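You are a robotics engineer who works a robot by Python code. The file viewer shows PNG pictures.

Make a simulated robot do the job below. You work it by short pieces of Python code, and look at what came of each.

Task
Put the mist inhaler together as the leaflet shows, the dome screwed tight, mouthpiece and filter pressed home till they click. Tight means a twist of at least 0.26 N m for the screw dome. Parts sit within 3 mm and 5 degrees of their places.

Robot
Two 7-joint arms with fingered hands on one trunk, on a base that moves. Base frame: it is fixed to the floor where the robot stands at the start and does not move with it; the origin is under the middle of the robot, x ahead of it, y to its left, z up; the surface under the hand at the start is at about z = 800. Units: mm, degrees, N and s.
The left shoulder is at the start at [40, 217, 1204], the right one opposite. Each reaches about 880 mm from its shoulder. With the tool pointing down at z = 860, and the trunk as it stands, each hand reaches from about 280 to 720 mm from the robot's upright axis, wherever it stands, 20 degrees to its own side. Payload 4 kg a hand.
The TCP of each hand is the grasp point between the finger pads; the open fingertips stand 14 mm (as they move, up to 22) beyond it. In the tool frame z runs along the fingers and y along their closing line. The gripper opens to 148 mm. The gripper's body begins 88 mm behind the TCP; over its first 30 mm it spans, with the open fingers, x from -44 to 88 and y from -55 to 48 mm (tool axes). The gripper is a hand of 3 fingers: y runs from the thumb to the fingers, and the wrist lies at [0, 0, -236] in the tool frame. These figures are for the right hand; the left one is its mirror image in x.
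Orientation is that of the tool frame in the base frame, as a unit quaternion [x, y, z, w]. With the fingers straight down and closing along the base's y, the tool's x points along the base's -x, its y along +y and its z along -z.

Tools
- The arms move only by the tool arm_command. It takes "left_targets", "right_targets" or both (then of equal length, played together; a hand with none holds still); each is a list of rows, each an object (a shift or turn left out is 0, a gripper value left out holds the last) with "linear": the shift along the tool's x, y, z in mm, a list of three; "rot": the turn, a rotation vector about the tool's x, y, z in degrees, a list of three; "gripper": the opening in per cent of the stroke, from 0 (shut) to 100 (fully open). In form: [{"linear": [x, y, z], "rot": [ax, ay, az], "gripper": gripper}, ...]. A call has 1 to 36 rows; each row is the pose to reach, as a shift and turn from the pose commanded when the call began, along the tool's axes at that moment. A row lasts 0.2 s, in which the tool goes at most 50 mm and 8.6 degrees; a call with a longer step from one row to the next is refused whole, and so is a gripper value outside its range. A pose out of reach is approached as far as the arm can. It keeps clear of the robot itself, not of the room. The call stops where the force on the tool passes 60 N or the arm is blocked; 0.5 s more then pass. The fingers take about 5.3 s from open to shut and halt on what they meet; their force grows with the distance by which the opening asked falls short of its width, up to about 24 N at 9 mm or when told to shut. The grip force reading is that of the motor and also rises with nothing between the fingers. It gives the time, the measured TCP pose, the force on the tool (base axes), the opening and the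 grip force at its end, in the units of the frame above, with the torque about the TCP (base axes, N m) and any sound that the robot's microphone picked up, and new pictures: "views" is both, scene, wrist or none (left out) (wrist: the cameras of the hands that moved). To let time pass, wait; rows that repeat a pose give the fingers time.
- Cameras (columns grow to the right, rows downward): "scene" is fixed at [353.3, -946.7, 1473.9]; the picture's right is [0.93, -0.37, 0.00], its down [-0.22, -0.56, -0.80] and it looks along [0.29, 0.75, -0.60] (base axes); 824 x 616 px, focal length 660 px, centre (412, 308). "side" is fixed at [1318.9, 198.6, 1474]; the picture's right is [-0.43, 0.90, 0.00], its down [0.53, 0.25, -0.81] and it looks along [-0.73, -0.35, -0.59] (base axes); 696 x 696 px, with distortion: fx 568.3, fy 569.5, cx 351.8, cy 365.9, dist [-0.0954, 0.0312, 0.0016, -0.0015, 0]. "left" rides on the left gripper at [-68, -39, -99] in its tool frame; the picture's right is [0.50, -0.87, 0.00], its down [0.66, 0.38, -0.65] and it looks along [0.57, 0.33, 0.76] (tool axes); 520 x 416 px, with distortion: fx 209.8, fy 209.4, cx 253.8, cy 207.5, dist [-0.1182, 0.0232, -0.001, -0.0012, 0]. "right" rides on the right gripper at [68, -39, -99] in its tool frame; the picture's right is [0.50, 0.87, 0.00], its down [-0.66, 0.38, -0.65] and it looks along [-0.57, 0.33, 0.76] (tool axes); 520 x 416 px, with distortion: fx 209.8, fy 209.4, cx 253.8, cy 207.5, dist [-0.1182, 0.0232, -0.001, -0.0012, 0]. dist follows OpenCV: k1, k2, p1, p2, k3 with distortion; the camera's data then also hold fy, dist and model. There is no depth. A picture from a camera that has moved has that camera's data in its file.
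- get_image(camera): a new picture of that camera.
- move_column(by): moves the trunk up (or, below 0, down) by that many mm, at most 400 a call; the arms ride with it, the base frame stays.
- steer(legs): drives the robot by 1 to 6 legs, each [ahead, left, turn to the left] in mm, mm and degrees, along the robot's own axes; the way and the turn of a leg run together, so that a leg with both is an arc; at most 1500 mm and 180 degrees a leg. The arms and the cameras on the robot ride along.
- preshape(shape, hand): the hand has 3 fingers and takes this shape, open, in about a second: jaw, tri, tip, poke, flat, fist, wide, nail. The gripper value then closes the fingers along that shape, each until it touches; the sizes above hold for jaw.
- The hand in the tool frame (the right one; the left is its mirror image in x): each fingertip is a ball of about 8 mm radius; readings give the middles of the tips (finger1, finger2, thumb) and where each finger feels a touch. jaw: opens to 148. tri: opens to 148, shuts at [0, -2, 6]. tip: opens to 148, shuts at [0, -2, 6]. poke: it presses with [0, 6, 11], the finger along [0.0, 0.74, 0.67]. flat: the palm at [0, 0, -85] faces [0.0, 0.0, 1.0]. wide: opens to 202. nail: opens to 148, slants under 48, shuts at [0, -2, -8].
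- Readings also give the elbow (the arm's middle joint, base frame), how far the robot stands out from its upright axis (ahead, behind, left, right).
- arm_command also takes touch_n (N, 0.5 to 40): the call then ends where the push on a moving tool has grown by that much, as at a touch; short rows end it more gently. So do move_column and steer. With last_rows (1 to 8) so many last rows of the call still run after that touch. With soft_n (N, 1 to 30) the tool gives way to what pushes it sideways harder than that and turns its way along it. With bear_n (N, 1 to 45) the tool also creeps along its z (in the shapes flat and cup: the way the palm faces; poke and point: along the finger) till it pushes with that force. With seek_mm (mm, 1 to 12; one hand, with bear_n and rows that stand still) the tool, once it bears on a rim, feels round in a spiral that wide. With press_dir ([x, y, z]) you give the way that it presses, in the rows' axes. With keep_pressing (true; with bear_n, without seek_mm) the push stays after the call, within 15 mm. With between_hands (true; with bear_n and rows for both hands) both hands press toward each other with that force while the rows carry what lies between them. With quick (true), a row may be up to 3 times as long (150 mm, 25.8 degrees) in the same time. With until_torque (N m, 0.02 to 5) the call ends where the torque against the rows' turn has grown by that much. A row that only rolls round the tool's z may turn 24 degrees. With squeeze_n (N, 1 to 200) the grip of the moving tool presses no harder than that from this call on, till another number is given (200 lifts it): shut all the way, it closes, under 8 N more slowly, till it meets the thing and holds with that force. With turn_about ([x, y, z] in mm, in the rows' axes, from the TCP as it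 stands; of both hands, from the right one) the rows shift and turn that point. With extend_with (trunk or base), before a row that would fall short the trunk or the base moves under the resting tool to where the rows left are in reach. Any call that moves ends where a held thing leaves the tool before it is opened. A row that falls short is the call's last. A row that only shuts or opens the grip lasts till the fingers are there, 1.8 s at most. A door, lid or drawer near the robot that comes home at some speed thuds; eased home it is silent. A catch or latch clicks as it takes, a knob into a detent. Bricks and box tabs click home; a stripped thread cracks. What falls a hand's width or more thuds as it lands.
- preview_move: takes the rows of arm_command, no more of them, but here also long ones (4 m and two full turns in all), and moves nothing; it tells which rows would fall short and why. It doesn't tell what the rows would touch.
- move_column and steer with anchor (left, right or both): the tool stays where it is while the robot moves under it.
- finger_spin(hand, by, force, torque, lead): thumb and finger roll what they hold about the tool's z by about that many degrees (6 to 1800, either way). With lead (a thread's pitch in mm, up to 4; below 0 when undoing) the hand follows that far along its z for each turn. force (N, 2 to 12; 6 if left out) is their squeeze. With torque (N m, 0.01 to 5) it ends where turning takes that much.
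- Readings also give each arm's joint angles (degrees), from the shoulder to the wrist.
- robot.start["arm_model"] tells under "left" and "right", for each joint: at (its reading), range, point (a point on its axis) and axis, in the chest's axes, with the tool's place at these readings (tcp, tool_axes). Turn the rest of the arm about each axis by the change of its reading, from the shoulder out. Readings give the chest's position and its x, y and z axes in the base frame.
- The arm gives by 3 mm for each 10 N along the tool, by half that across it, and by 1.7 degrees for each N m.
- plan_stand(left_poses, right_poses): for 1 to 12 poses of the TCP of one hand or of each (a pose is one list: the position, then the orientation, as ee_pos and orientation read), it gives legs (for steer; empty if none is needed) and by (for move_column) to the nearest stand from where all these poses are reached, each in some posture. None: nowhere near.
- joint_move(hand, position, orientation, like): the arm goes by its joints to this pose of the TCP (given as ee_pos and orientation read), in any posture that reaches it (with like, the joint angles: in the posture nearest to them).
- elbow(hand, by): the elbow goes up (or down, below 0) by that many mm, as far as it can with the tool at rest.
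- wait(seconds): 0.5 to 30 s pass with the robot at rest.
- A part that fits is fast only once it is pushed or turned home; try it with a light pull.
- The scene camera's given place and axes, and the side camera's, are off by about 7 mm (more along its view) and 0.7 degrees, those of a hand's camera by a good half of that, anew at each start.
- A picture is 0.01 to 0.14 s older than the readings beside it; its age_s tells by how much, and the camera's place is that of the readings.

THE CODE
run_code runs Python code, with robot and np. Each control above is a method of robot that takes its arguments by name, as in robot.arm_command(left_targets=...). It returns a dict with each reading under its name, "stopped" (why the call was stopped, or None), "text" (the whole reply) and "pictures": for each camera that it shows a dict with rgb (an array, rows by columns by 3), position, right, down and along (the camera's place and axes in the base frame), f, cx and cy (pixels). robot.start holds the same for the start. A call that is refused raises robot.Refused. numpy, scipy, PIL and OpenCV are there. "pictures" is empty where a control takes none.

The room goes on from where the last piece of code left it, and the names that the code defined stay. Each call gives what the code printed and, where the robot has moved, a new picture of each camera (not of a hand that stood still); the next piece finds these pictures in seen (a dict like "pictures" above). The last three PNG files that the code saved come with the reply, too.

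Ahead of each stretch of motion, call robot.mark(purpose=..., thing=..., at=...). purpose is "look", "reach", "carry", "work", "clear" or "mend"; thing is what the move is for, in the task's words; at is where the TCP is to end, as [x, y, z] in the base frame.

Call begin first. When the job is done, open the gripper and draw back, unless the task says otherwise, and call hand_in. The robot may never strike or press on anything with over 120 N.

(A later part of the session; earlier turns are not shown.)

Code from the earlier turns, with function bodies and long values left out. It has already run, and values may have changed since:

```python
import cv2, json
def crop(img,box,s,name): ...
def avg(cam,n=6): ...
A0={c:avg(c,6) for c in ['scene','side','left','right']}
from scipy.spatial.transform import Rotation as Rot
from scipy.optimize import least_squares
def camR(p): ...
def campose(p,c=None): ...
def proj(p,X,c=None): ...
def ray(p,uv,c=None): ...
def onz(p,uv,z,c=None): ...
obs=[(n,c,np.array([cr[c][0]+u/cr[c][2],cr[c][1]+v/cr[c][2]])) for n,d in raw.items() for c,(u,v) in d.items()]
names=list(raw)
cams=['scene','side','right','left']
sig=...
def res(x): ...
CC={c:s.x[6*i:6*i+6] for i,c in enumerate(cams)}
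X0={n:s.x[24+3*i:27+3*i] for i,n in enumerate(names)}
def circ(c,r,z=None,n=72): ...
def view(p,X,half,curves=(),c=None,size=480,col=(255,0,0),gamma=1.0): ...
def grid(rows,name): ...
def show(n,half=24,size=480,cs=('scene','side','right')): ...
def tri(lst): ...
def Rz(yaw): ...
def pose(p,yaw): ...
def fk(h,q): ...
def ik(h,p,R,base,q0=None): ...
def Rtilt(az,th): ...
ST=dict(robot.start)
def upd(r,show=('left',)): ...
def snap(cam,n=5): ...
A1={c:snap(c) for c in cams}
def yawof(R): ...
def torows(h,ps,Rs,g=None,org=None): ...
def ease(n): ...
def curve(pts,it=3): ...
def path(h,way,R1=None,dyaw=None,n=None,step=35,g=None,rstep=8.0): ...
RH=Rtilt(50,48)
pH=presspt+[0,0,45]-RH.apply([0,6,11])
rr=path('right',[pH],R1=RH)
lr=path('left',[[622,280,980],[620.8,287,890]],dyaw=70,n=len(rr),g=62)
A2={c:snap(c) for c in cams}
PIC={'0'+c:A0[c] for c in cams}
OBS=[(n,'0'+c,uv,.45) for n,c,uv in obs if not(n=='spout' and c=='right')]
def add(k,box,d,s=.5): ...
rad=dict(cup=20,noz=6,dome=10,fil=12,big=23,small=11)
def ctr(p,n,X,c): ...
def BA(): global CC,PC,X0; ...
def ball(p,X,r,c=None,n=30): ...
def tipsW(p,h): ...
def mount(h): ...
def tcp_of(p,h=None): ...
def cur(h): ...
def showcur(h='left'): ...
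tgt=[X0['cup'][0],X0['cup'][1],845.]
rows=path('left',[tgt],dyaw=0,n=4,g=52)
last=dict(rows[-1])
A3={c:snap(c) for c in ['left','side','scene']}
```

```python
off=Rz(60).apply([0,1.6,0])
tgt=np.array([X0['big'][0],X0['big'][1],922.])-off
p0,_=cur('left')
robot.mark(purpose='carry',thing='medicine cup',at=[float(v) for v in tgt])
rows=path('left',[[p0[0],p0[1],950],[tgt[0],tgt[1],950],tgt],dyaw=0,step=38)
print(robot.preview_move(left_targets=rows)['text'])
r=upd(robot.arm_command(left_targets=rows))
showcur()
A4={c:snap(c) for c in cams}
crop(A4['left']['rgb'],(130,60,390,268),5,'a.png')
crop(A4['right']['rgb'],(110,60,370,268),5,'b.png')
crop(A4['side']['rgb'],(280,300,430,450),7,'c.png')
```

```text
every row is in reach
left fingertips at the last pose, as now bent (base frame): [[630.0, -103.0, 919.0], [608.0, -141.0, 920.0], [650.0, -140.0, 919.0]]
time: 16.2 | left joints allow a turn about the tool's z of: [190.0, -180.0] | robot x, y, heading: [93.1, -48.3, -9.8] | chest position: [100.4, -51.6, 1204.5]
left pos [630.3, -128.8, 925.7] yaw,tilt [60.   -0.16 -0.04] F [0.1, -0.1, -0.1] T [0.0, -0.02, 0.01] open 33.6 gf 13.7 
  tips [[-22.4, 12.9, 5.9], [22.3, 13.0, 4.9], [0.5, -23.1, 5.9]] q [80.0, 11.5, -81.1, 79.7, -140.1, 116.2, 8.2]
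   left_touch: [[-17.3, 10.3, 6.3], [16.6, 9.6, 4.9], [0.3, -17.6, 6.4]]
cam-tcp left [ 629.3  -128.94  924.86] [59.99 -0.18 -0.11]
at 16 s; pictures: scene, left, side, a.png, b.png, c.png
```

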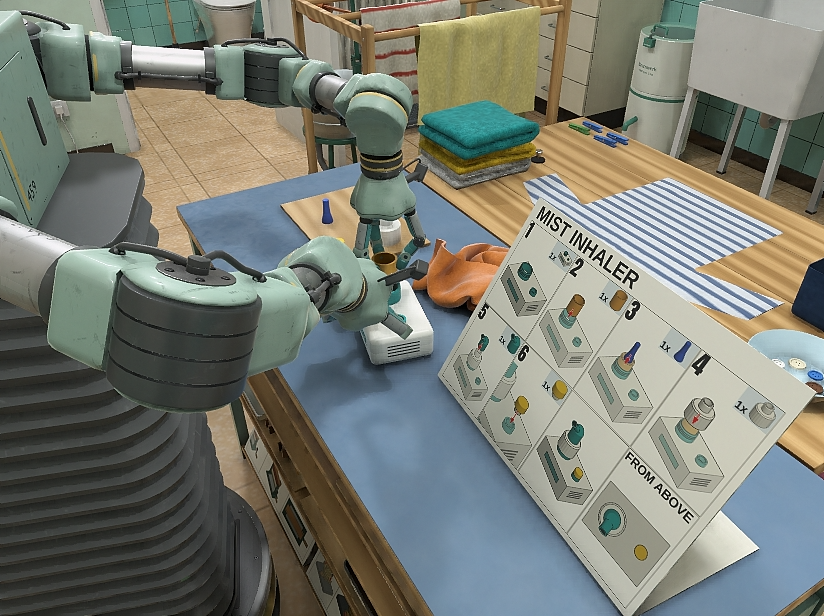

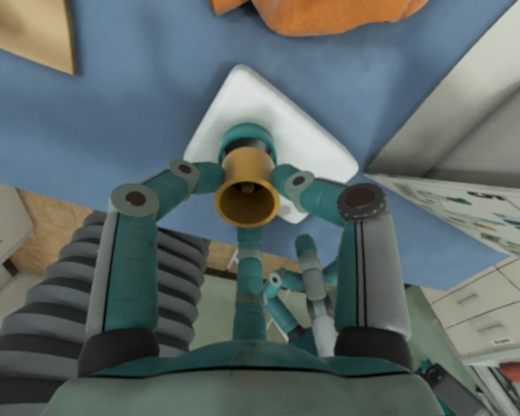

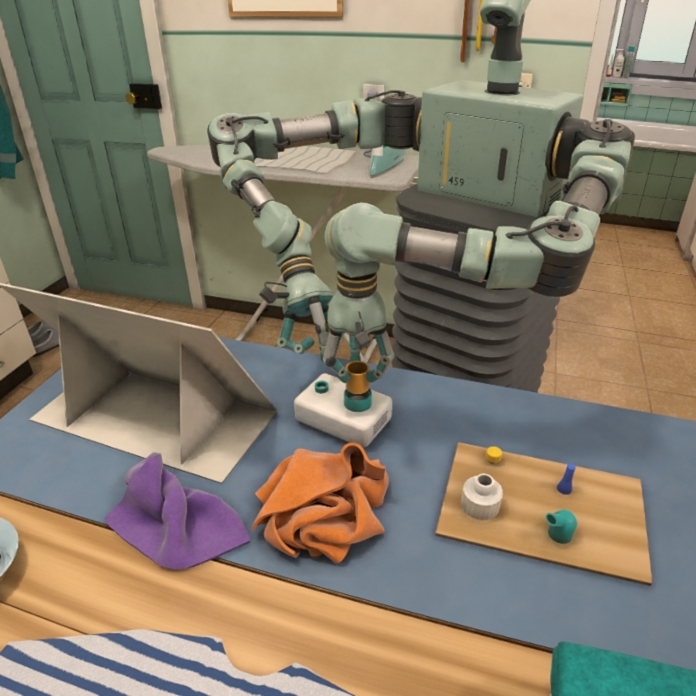

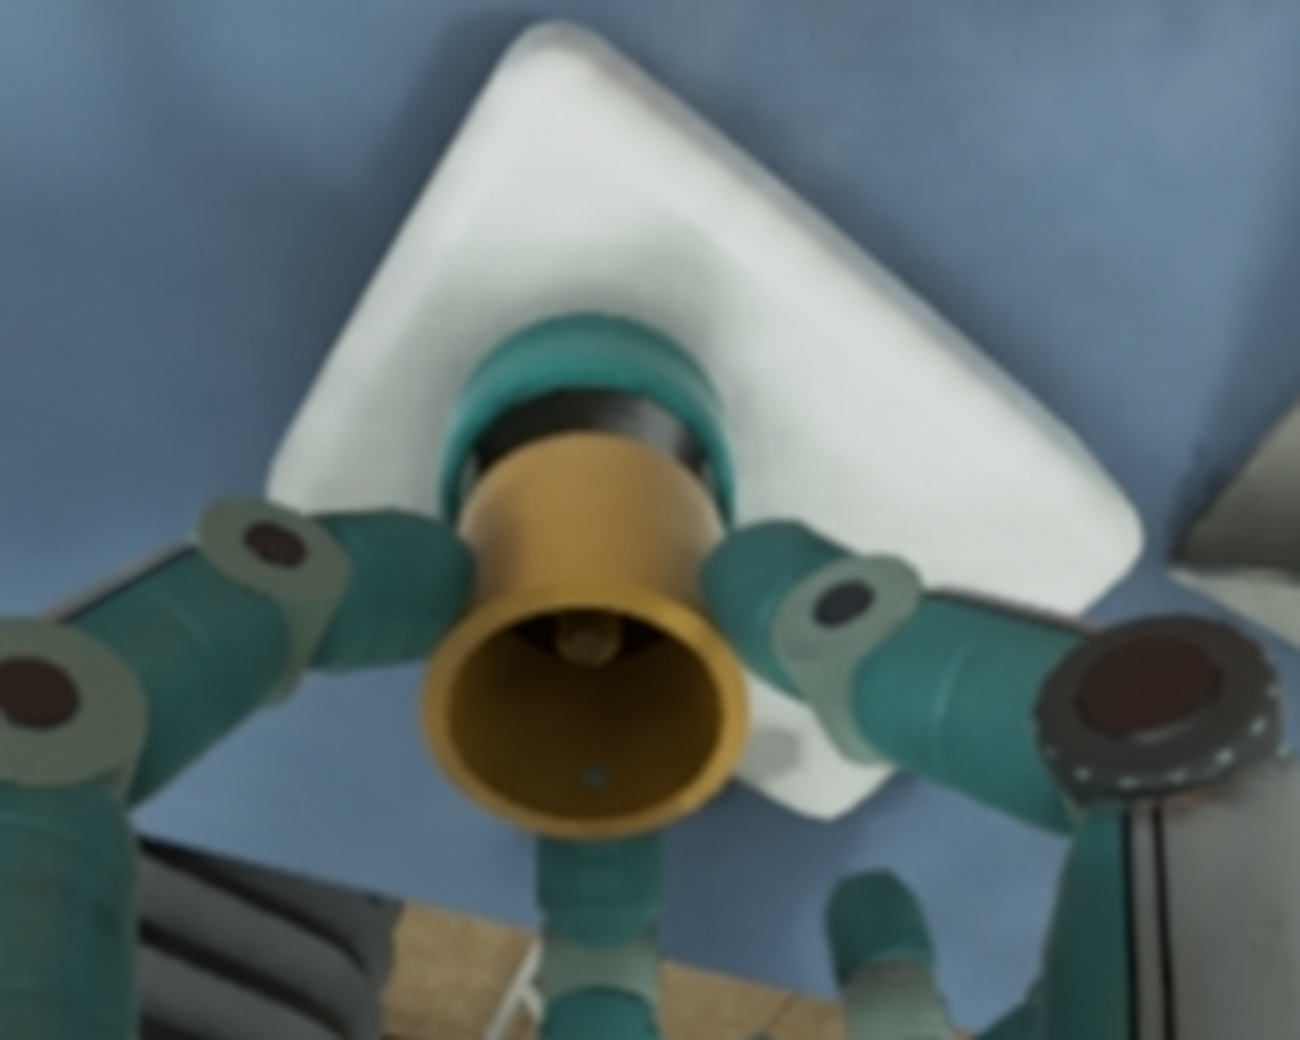

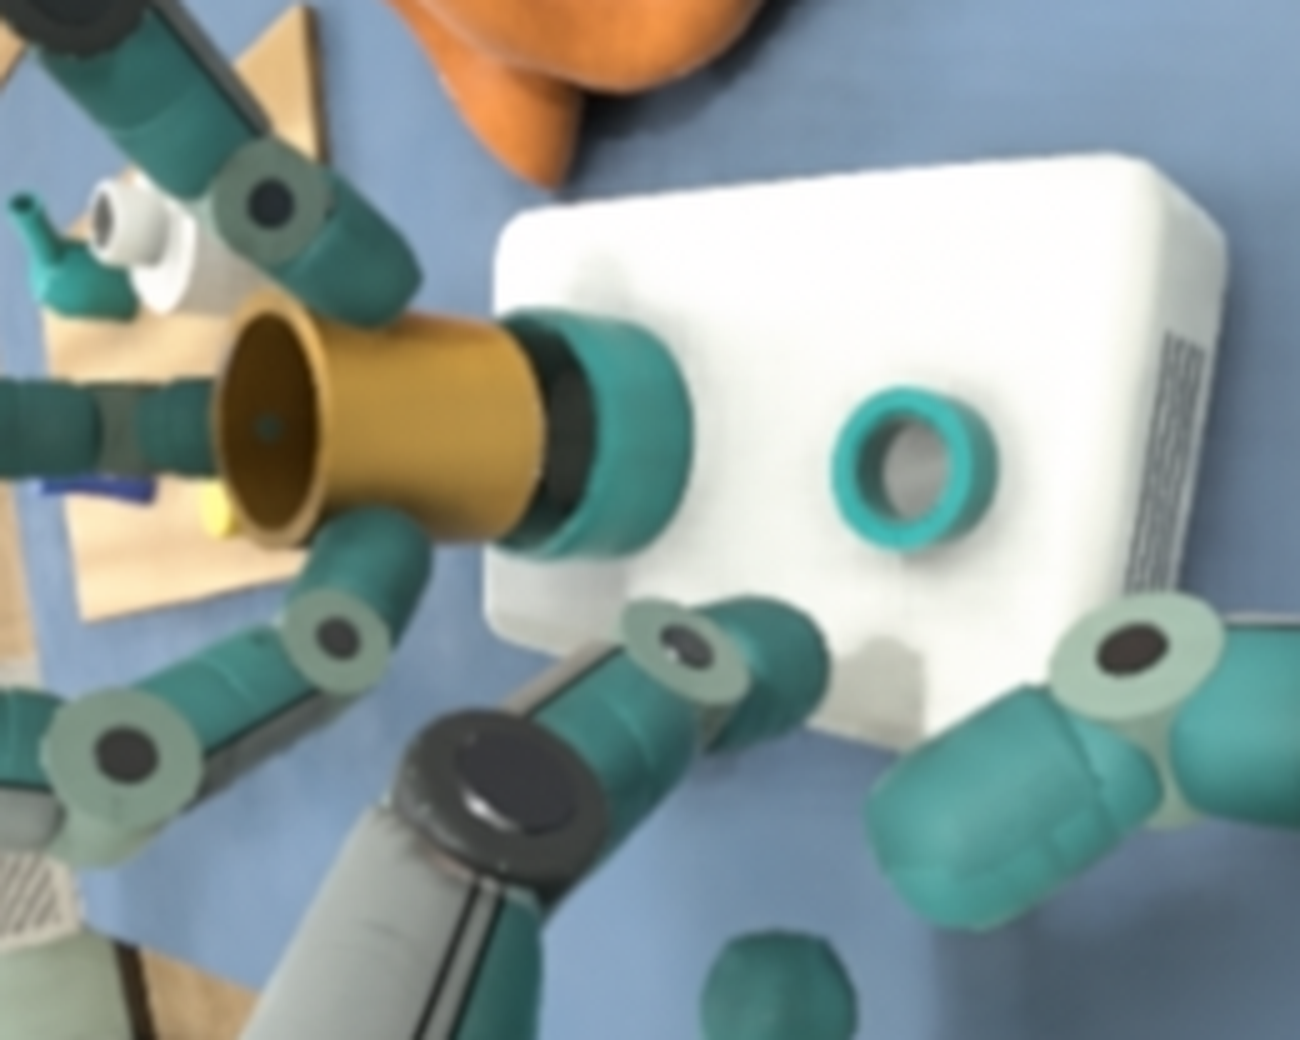

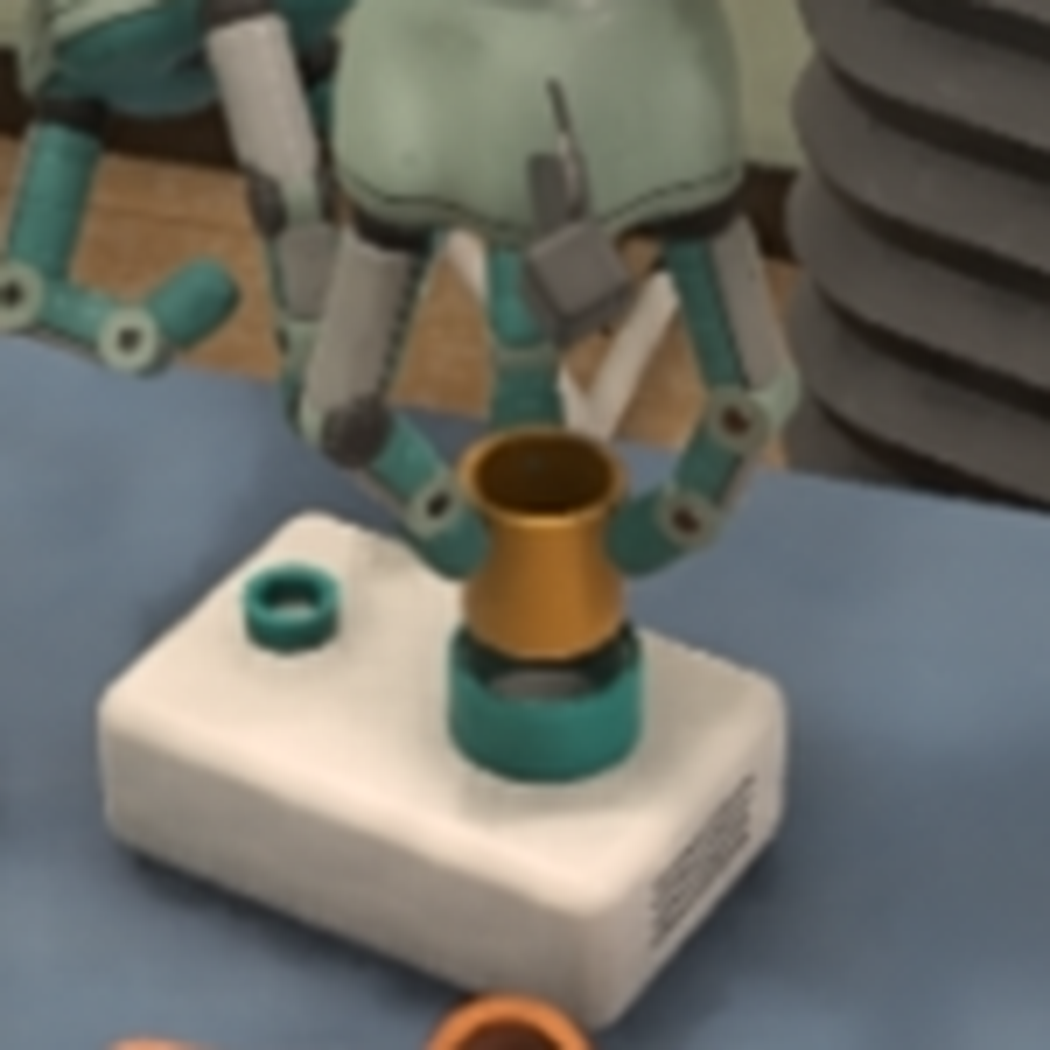

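```python
from scipy.ndimage import map_coordinates, gaussian_filter1d
def vplane(p,X,c,w=40,z0=840,z1=940,s=6):
    R,t=campose(p,c); d=np.array([X[0]-t[0],X[1]-t[1],0]); d/=np.linalg.norm(d); e=np.array([d[1],-d[0],0])
    us=np.arange(-w*s,w*s+1)/s; zs=z1-np.arange(int((z1-z0)*s)+1)/s
    U,Z=np.meshgrid(us,zs); Pw=np.array([X[0],X[1],0])+U.reshape(-1,1)*e+Z.reshape(-1,1)*np.array([0,0,1])
    q=proj(p,Pw,c)-.5
    im=cv2.remap(p['rgb'].astype(np.float32),q[:,0].reshape(U.shape).astype(np.float32),q[:,1].reshape(U.shape).astype(np.float32),cv2.INTER_CUBIC)
    return im,us,zs,e
def vshow(ps,X,name,w=40,z0=840,z1=940,s=6):
    out=[]
    for p in ps:
        im,us,zs,e=vplane(p,X,CC[p['cam']],w,z0,z1,s); im=np.clip(im,0,255).astype(np.uint8)
        for u in range(-w//10*10,w+1,10):
            for z in range(int(np.ceil(z0/10)*10),z1+1,10):
                cv2.circle(im,(int((u+w)*s),int((z1-z)*s)),2 if u==0 else 1,(255,0,0),-1)
        for z in range(int(np.ceil(z0/10)*10),z1+1,10): cv2.putText(im,str(z),(2,int((z1-z)*s)+4),0,.4,(255,255,0),1)
        cv2.putText(im,p['cam']+' e=%.2f,%.2f'%(e[0],e[1]),(40,14),0,.5,(255,0,255),1); out.append(im)
    grid([out],name)
def edges(p,X,za,zb_,r,tol=3.5,u0=0):
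    im,us,zs,e=vplane(p,X,CC[p['cam']],45,za,zb_,10)
    g=np.linalg.norm(gaussian_filter1d(im.mean(0),3,axis=0,order=1),axis=1); o=[]
    for sg in(-1,1):
        m=np.abs(us-u0-sg*r)<tol; o.append(us[m][np.argmax(g[m])])
    return (o[0]+o[1])/2,(o[1]-o[0])/2,e
def fitcirc(ps,X,r,arcs=None,tol=2.0,free=(0,1,2,3),it=3):
    x=np.r_[X,r].astype(float); an=np.radians(np.arange(0,360,6))
    def pts(x,a): return np.c_[x[0]+x[3]*np.cos(a),x[1]+x[3]*np.sin(a),np.full(len(a),x[2])]
    for k in range(it):
        E=[]
        for i,p in enumerate(ps):
            c=p.get('c',CC[p['cam']]); t=campose(p,c)[1]; az=np.arctan2(t[1]-x[1],t[0]-x[0]); a=an
            if arcs is not None and arcs[i] is not None: a=np.concatenate([np.radians(np.arange(lo,hi+1,5)) for lo,hi in arcs[i]])
            a=a+az; q=proj(p,pts(x,a),c); T=proj(p,pts(x,a+.01),c)-q; N=np.c_[T[:,1],-T[:,0]]; N/=np.linalg.norm(N,axis=1)[:,None]
            ss=np.arange(-tol-1,tol+1.01,.1); Q=q[:,None,:]+ss[None,:,None]*N[:,None,:]-.5
            V=np.stack([map_coordinates(p['rgb'][...,ch].astype(float),[Q[...,1],Q[...,0]],order=3) for ch in range(3)],-1)
            G=np.linalg.norm(gaussian_filter1d(V,3,axis=1,order=1),axis=2)[:,10:-10]; j=G.argmax(1); ok=(j>0)&(j<G.shape[1]-1)&(G.max(1)>.6)
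            E.append((p,c,a[ok],(q+ss[10:-10][j][:,None]*N)[ok],N[ok]))
        def f(y):
            z=x.copy(); z[list(free)]=y
            return np.concatenate([((proj(p,pts(z,a),c)-q)*N).sum(1) for p,c,a,q,N in E])
        s=least_squares(f,x[list(free)],loss='cauchy',f_scale=.3); x[list(free)]=s.x
    return x,round(float(np.median(np.abs(s.fun))),2),len(s.fun)
B=X0['big']
vshow([A4['left'],A4['right'],A4['side']],B,'a.png',z0=830,z1=950)
for c in('left','right','side'):
    print(c,'ring',edges(A4[c],B,860,868,24),'cup',edges(A4[c],B,887,893,20))
print('cup rim',fitcirc([A4['left'],A4['right'],A4['side']],[628.5,-128,927],17.3))
print('ring foot',fitcirc([A4['left'],A4['right'],A4['side']],[B[0],B[1],854],24,arcs=[[(-70,70)]]*3))
print('cup foot',fitcirc([A4['left'],A4['right'],A4['side']],[628.5,-128,886.5],20,arcs=[[(-70,70)]]*3))
```

```text
left ring (np.float64(-1.799999999999999), np.float64(24.1), array([-0.44,  0.9 ,  0.  ])) cup (np.float64(-1.5), np.float64(18.8), array([-0.44,  0.9 ,  0.  ]))
right ring (np.float64(1.1999999999999993), np.float64(24.3), array([ 1.  , -0.09,  0.  ])) cup (np.float64(0.34999999999999964), np.float64(19.950000000000003), array([ 1.  , -0.09,  0.  ]))
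side ring (np.float64(0.09999999999999964), np.float64(23.299999999999997), array([-0.43,  0.9 ,  0.  ])) cup (np.float64(-0.8500000000000014), np.float64(18.75), array([-0.43,  0.9 ,  0.  ]))
cup rim (array([ 627.8 , -127.53,  927.78,   16.57]), 0.19, 147)
ring foot (array([ 628.19, -128.45,  853.71,   23.48]), 0.2, 86)
cup foot (array([ 627.77, -128.08,  888.02,   19.77]), 0.18, 67)
at 16 s; pictures: a.png
```

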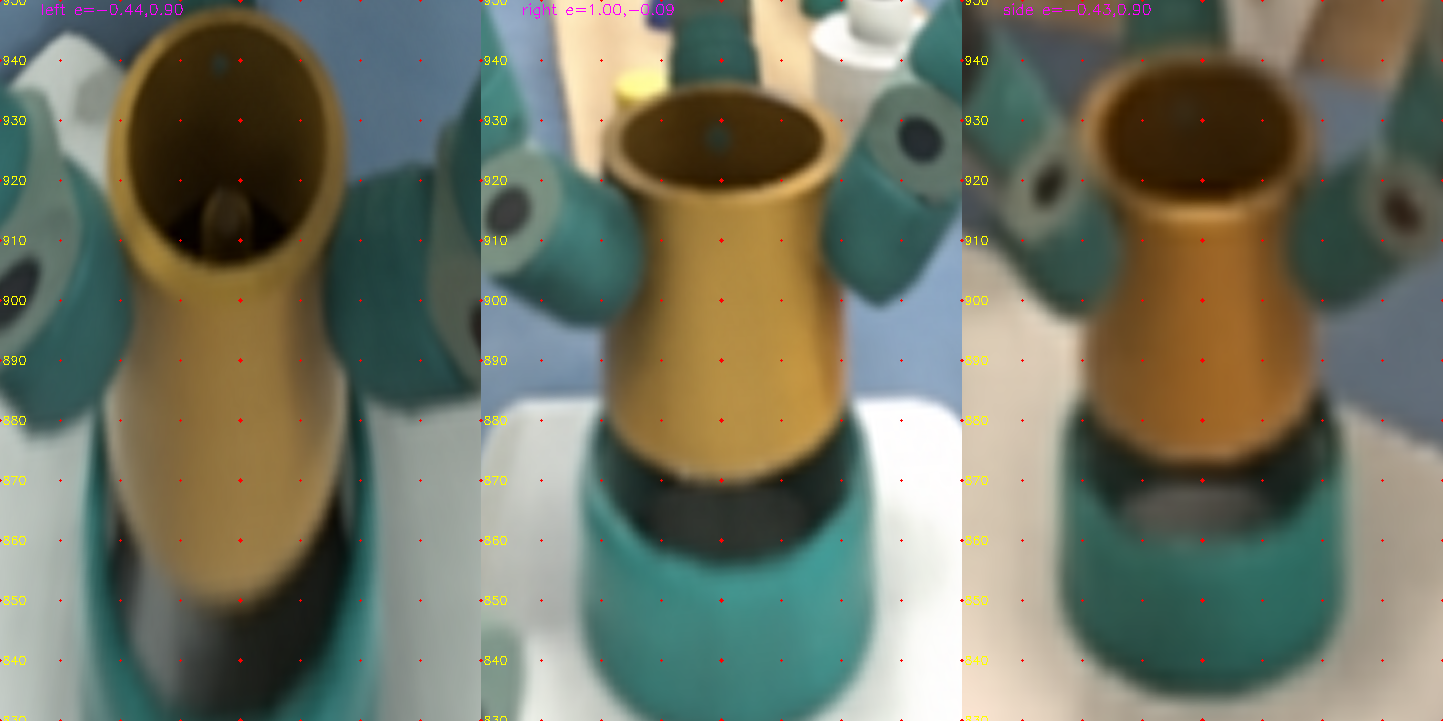

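```python
def cur(h):
    p,R=tcp_of(robot.get_image(camera=h)['pictures'][h],h)
    return (p+np.array(ST[h+'_ee_pos']))/2, Rot.from_quat([R.as_quat(),ST[h+'_orientation']]).mean()
def rel(h,ds,g=None,yaws=None):
    p,R=cur(h)
    Rs=[R]*len(ds) if yaws is None else [Rot.from_euler('z',y,degrees=True)*R for y in yaws]
    return torows(h,[p+np.array(d,float) for d in ds],Rs,g,org=(p,R))
def mark(purpose,thing,at): robot.mark(purpose=purpose,thing=thing,at=[float(v) for v in at])
p0,_=cur('left')
zs=np.cumsum([4,4,2.5,2,2,4,5,4.5,3,1.5,1,1,1,1,1])
mark('carry','medicine cup',p0+[.7,.1,-34])
r=upd(robot.arm_command(left_targets=rel('left',[[.7,.1,-z] for z in zs]),touch_n=3))
showcur()
A5={c:snap(c) for c in ['left','right','side']}
vshow([A5['left'],A5['right'],A5['side']],B,'a.png',z0=820,z1=930)
print('cup rim',fitcirc([A5['left'],A5['right'],A5['side']],[628.3,-128,894],16.6))
```

```text
time: 19.5 | left joints allow a turn about the tool's z of: [190.0, -170.0] | robot x, y, heading: [93.1, -48.3, -9.8] | chest position: [100.2, -51.6, 1204.5] | stopped in row 14 (left hand): the force on the tool changed by as much as was asked; the commanded pose now lies on the row's line, as far along as the tool got
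left pos [630.5, -127.7, 892.3] yaw,tilt [60.   -0.1   0.06] F [-0.1, 0.9, 1.8] T [-0.03, 0.04, 0.01] open 33.7 gf 14.1 
  tips [[-21.8, 13.5, 4.8], [22.3, 13.0, 4.9], [0.5, -23.1, 5.9]] q [76.8, 11.3, -81.9, 78.2, -141.1, 112.8, 8.7]
   left_touch: [[-17.7, 10.8, 6.1], [17.3, 10.0, 6.1], [0.0, -18.3, 6.1]]
cam-tcp left [ 630.42 -127.91  892.55] [60.   -0.06  0.01]
cup rim (array([ 629.23, -126.13,  894.34,   16.68]), 0.19, 146)
at 20 s; pictures: scene, left, side, a.png
```

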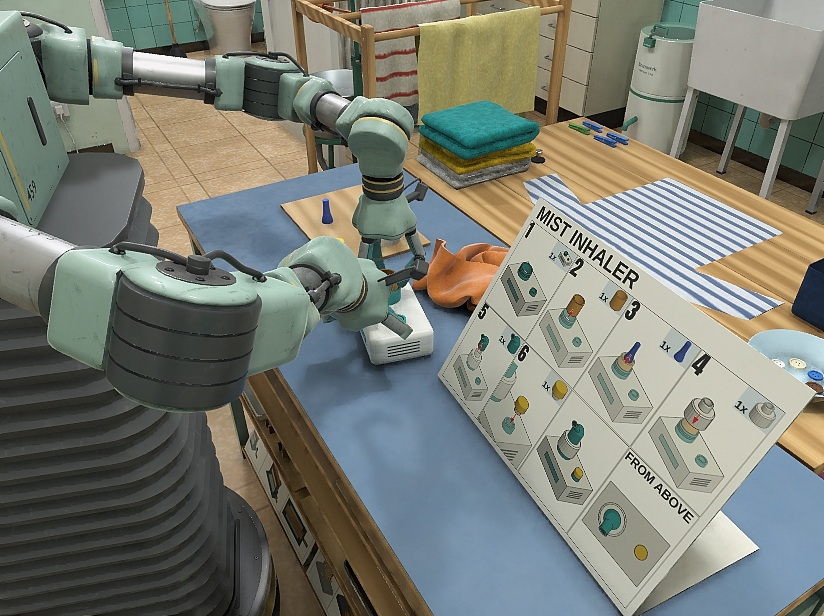

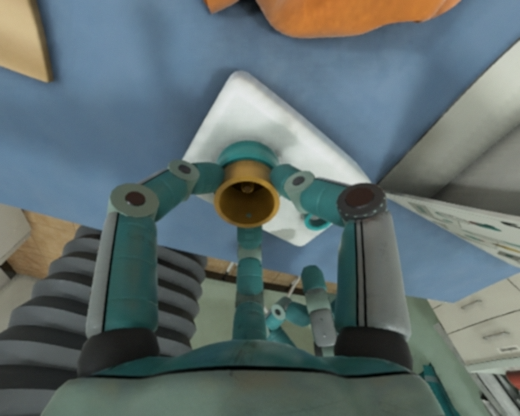

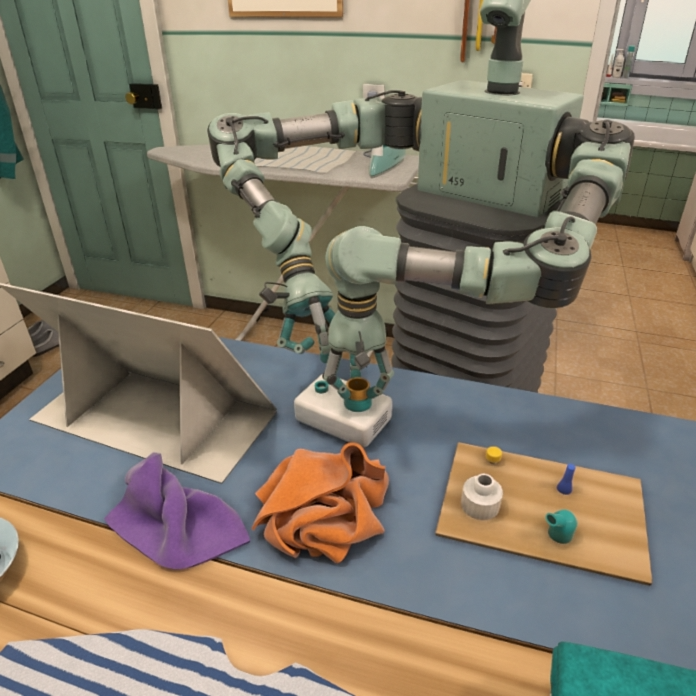

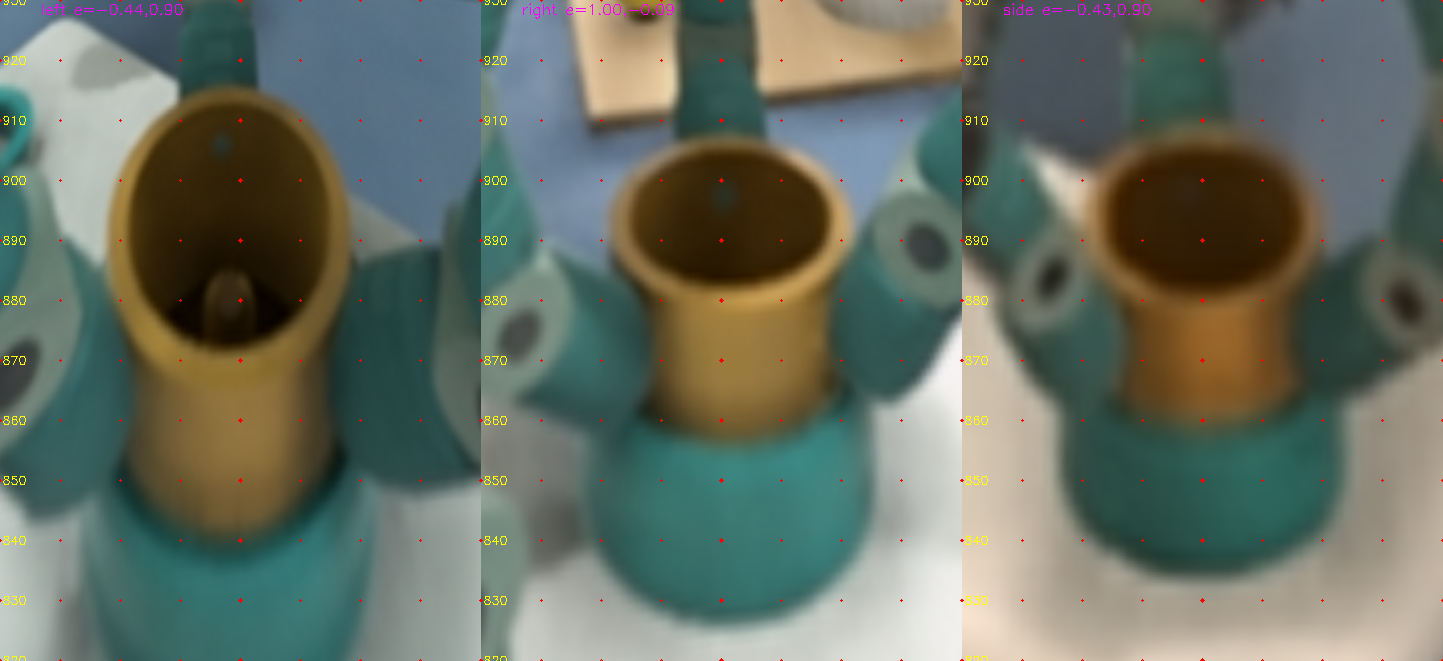

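```python
p0,_=cur('left'); SOCK60=p0.copy(); print(p0)
mark('clear','medicine cup',p0)
r=upd(robot.arm_command(left_targets=[{'gripper':52/1.48}]))
N=X0['noz']; tgt=np.array([N[0],N[1],857.])-Rz(195).apply([0,1.6,0])
rows=path('left',[[p0[0],p0[1],955],[tgt[0],tgt[1],945],tgt],dyaw=135,step=34)
for i,w in enumerate(rows):
    if i>=3: w['gripper']=34/1.48
print(len(rows),robot.preview_move(left_targets=rows)['text'])
mark('reach','nozzle',tgt)
r=upd(robot.arm_command(left_targets=rows))
showcur()
A6={c:snap(c) for c in cams}
vshow([A6['left'],A6['scene'],A6['side']],N,'a.png',z0=780,z1=890)
vshow([A6['right'],A6['side']],B,'b.png',z0=820,z1=930)
```

```text
[ 630.42 -127.91  892.55]
time: 20.7 | left joints allow a turn about the tool's z of: [190.0, -170.0] | robot x, y, heading: [93.1, -48.3, -9.8] | chest position: [100.4, -51.6, 1204.5]
left pos [630.2, -128.0, 892.3] yaw,tilt [60.   -0.16 -0.04] F [0.5, 0.3, -0.3] T [0.02, -0.01, 0.01] open 51.6 gf 0.2 
  tips [[-30.3, 17.5, 5.7], [28.6, 16.9, 5.6], [0.0, -34.1, 5.8]] q [76.8, 11.3, -81.9, 78.4, -141.1, 112.8, 8.9]
   left_mean force: [-0.34, 0.15, 0.46]
19 every row is in reach
left fingertips at the last pose, as now bent (base frame): [[604.0, 210.0, 850.0], [661.0, 225.0, 850.0], [619.0, 267.0, 850.0]]
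time: 25.9 | left joints allow a turn about the tool's z of: [300.0, -70.0] | robot x, y, heading: [93.1, -48.3, -9.8] | chest position: [99.3, -50.3, 1204.5]
left pos [628.5, 232.9, 856.1] yaw,tilt [-164.94    0.42   -0.29] F [0.0, 0.0, -0.9] T [-0.03, 0.02, -0.01] open 32.4 gf 0.0 
  tips [[-20.9, 13.3, 5.8], [21.5, 11.8, 6.4], [0.5, -23.8, 6.1]] q [52.6, 55.9, -55.3, 97.2, -147.9, 116.2, 110.6]
cam-tcp left [628.3  233.25 855.69] [-164.92    0.46   -0.2 ]
at 26 s; pictures: scene, left, side, a.png, b.png
```

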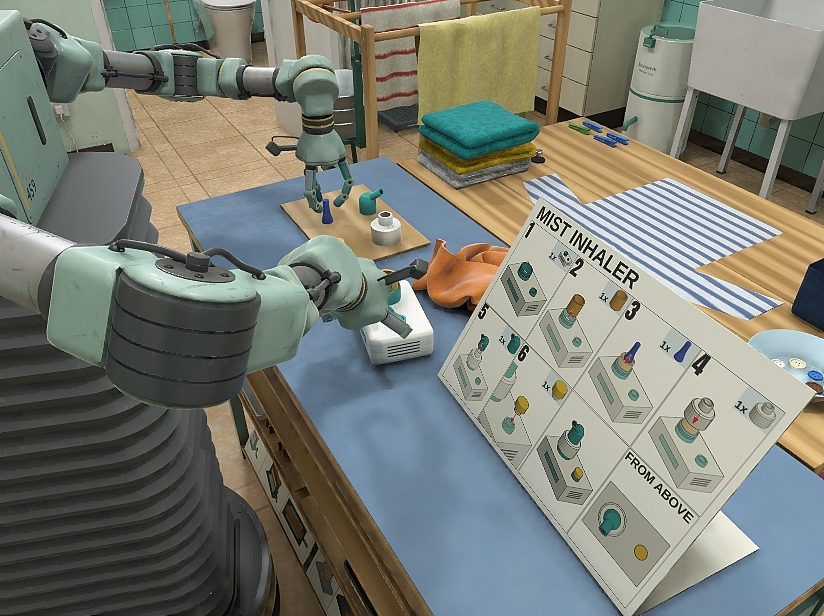

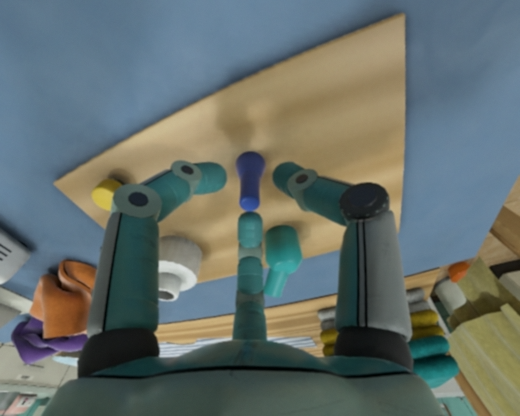

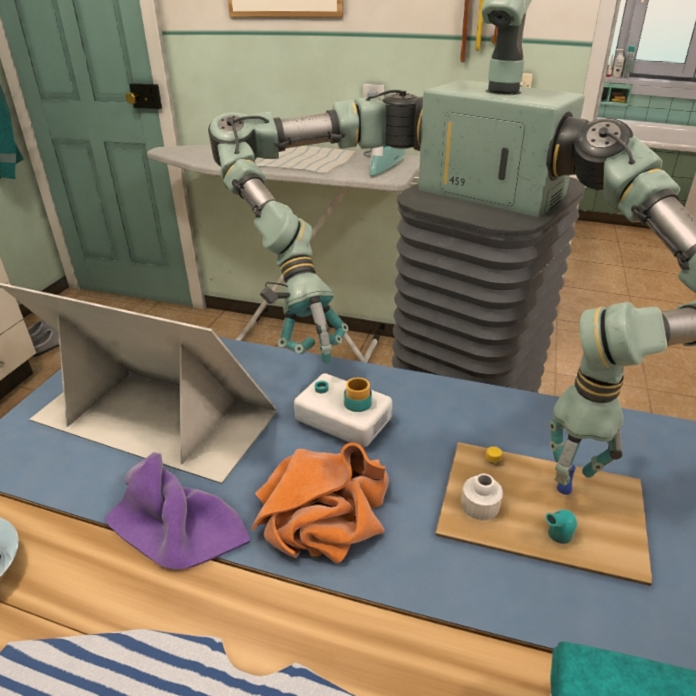

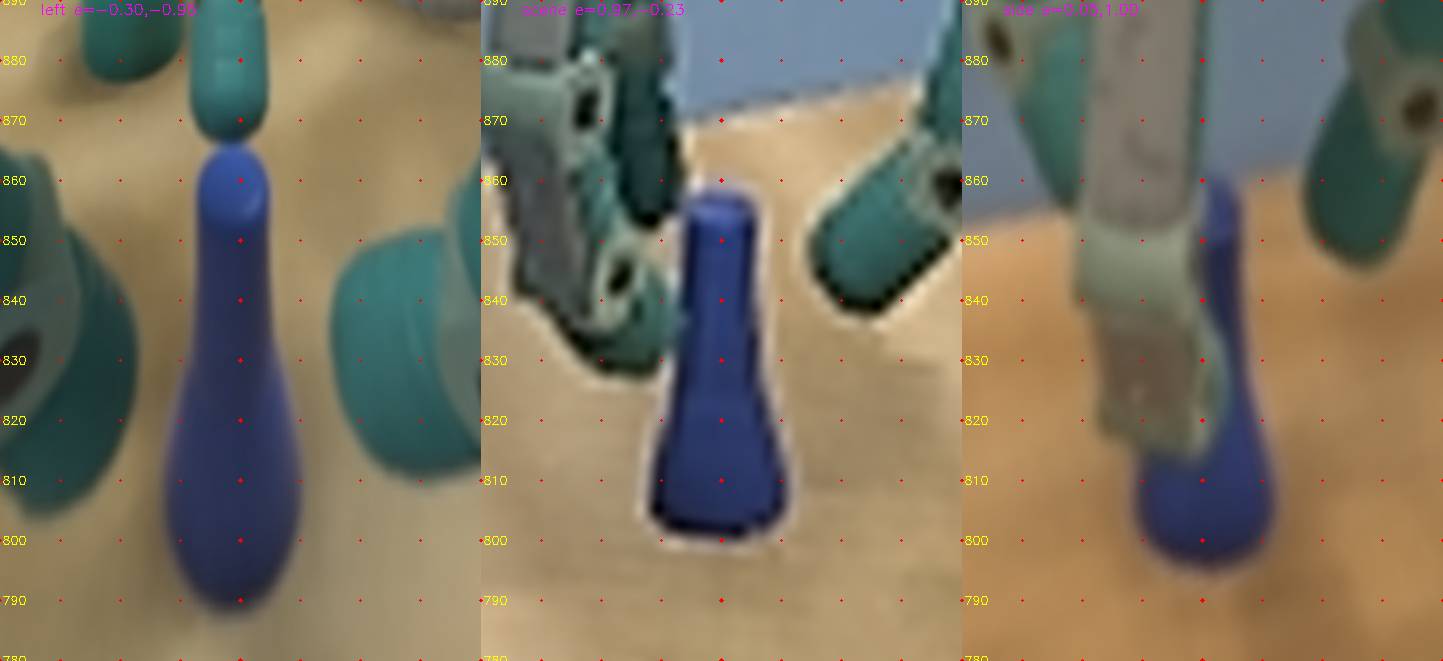

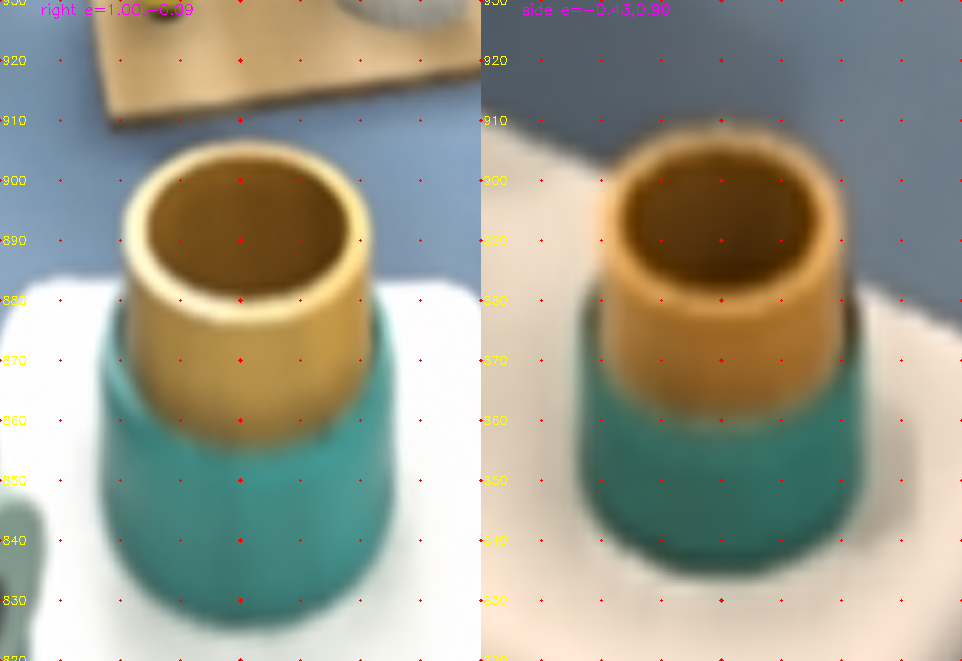

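```python
p0,_=cur('left')
mark('reach','nozzle',p0+[1.6,.2,.7])
r=upd(robot.arm_command(left_targets=rel('left',[[1.6,.2,.7]]*2,g=[24,0]),squeeze_n=7.5))
showcur()
A7={c:snap(c) for c in ['left','scene','side']}
vshow([A7['left'],A7['scene'],A7['side']],N,'a.png',z0=780,z1=890)
```

```text
time: 27.4 | left joints allow a turn about the tool's z of: [300.0, -70.0] | robot x, y, heading: [93.1, -48.3, -9.8] | chest position: [99.4, -50.2, 1204.5]
left pos [630.9, 232.5, 855.4] yaw,tilt [-164.94    0.42   -0.29] F [0.0, 0.7, -1.2] T [0.02, -0.02, -0.02] open 11.0 gf 7.5 
  tips [[-10.3, 5.6, 5.2], [11.7, 5.9, 4.4], [-0.3, -12.3, 4.8]] q [52.8, 55.8, -55.4, 96.9, -147.9, 116.2, 110.4]
   left_touch: [[-4.8, 2.5, 6.0], [6.5, 3.6, 4.4], [1.2, -6.3, 6.3]]
cam-tcp left [630.06 233.12 855.67] [-164.95    0.45   -0.25]
at 27 s; pictures: scene, left, side, a.png
```

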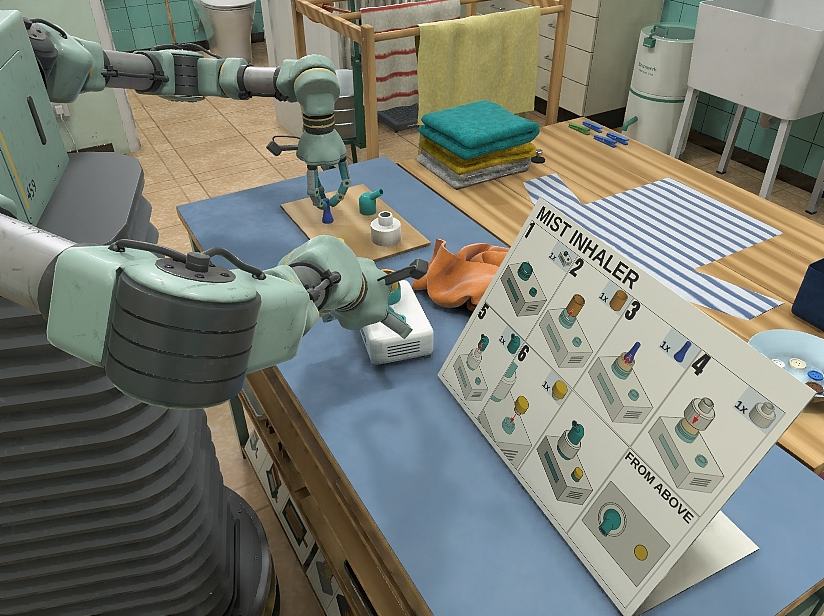

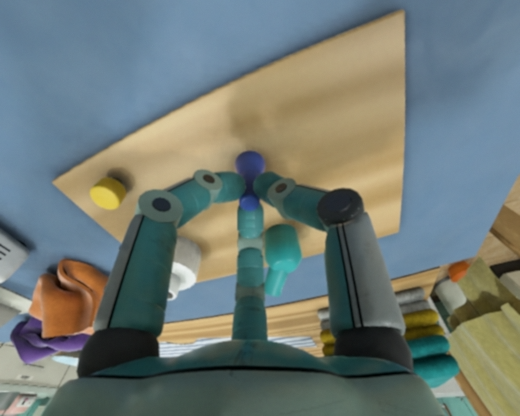

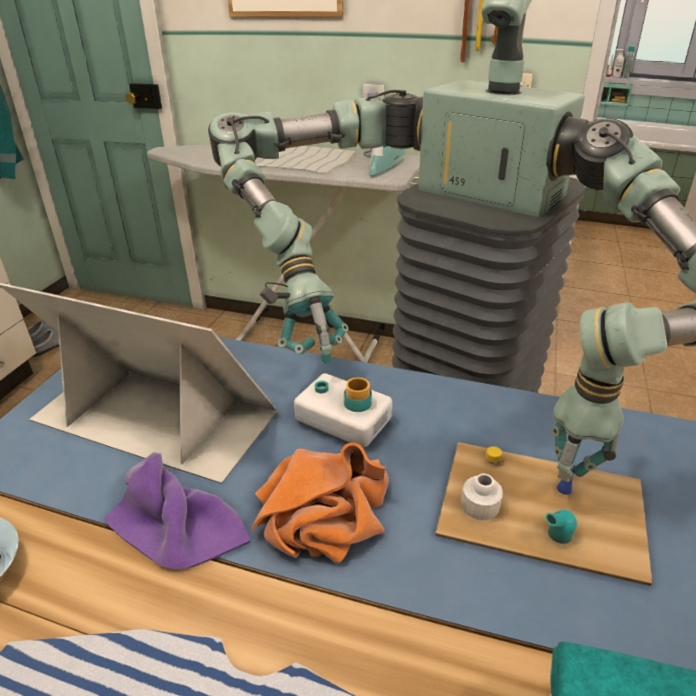

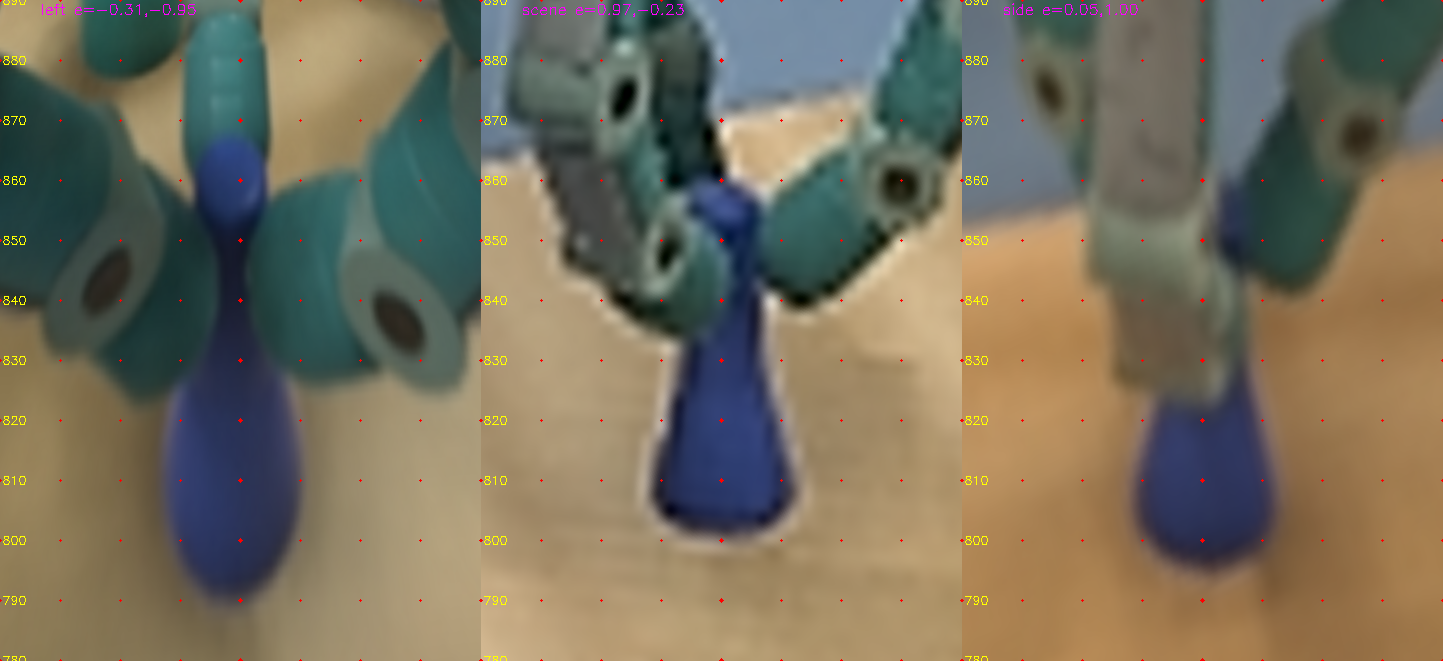

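```python
p0,_=cur('left')
tgt=np.array([629.2,-127,949.])
mark('carry','nozzle',tgt)
rows=path('left',[[p0[0],p0[1],965],[tgt[0],tgt[1],975],tgt],dyaw=0,step=38)
r=upd(robot.arm_command(left_targets=rows))
showcur()
A8={c:snap(c) for c in cams}
vshow([A8['left'],A8['right'],A8['side']],B,'a.png',z0=830,z1=970)
crop(A8['left']['rgb'],(170,70,330,230),6,'b.png')
```

```text
time: 31.4 | left joints allow a turn about the tool's z of: [320.0, -40.0] | robot x, y, heading: [93.1, -48.3, -9.8] | chest position: [100.0, -51.9, 1205.1]
left pos [628.3, -127.8, 948.4] yaw,tilt [-164.94   -0.14   -0.21] F [-0.2, 0.2, 0.4] T [-0.01, -0.04, 0.02] open 10.5 gf 7.3 
  tips [[-10.8, 6.1, 6.0], [11.7, 5.9, 4.4], [0.1, -11.5, 6.2]] q [80.5, 11.6, -77.4, 80.8, -143.5, 122.0, 140.3]
   left_touch: [[-5.0, 3.0, 5.7], [6.7, 3.7, 5.9], [1.4, -5.9, 5.6]]
cam-tcp left [ 627.55 -127.    948.83] [-164.85   -0.15   -0.16]
at 31 s; pictures: scene, left, side, a.png, b.png
```

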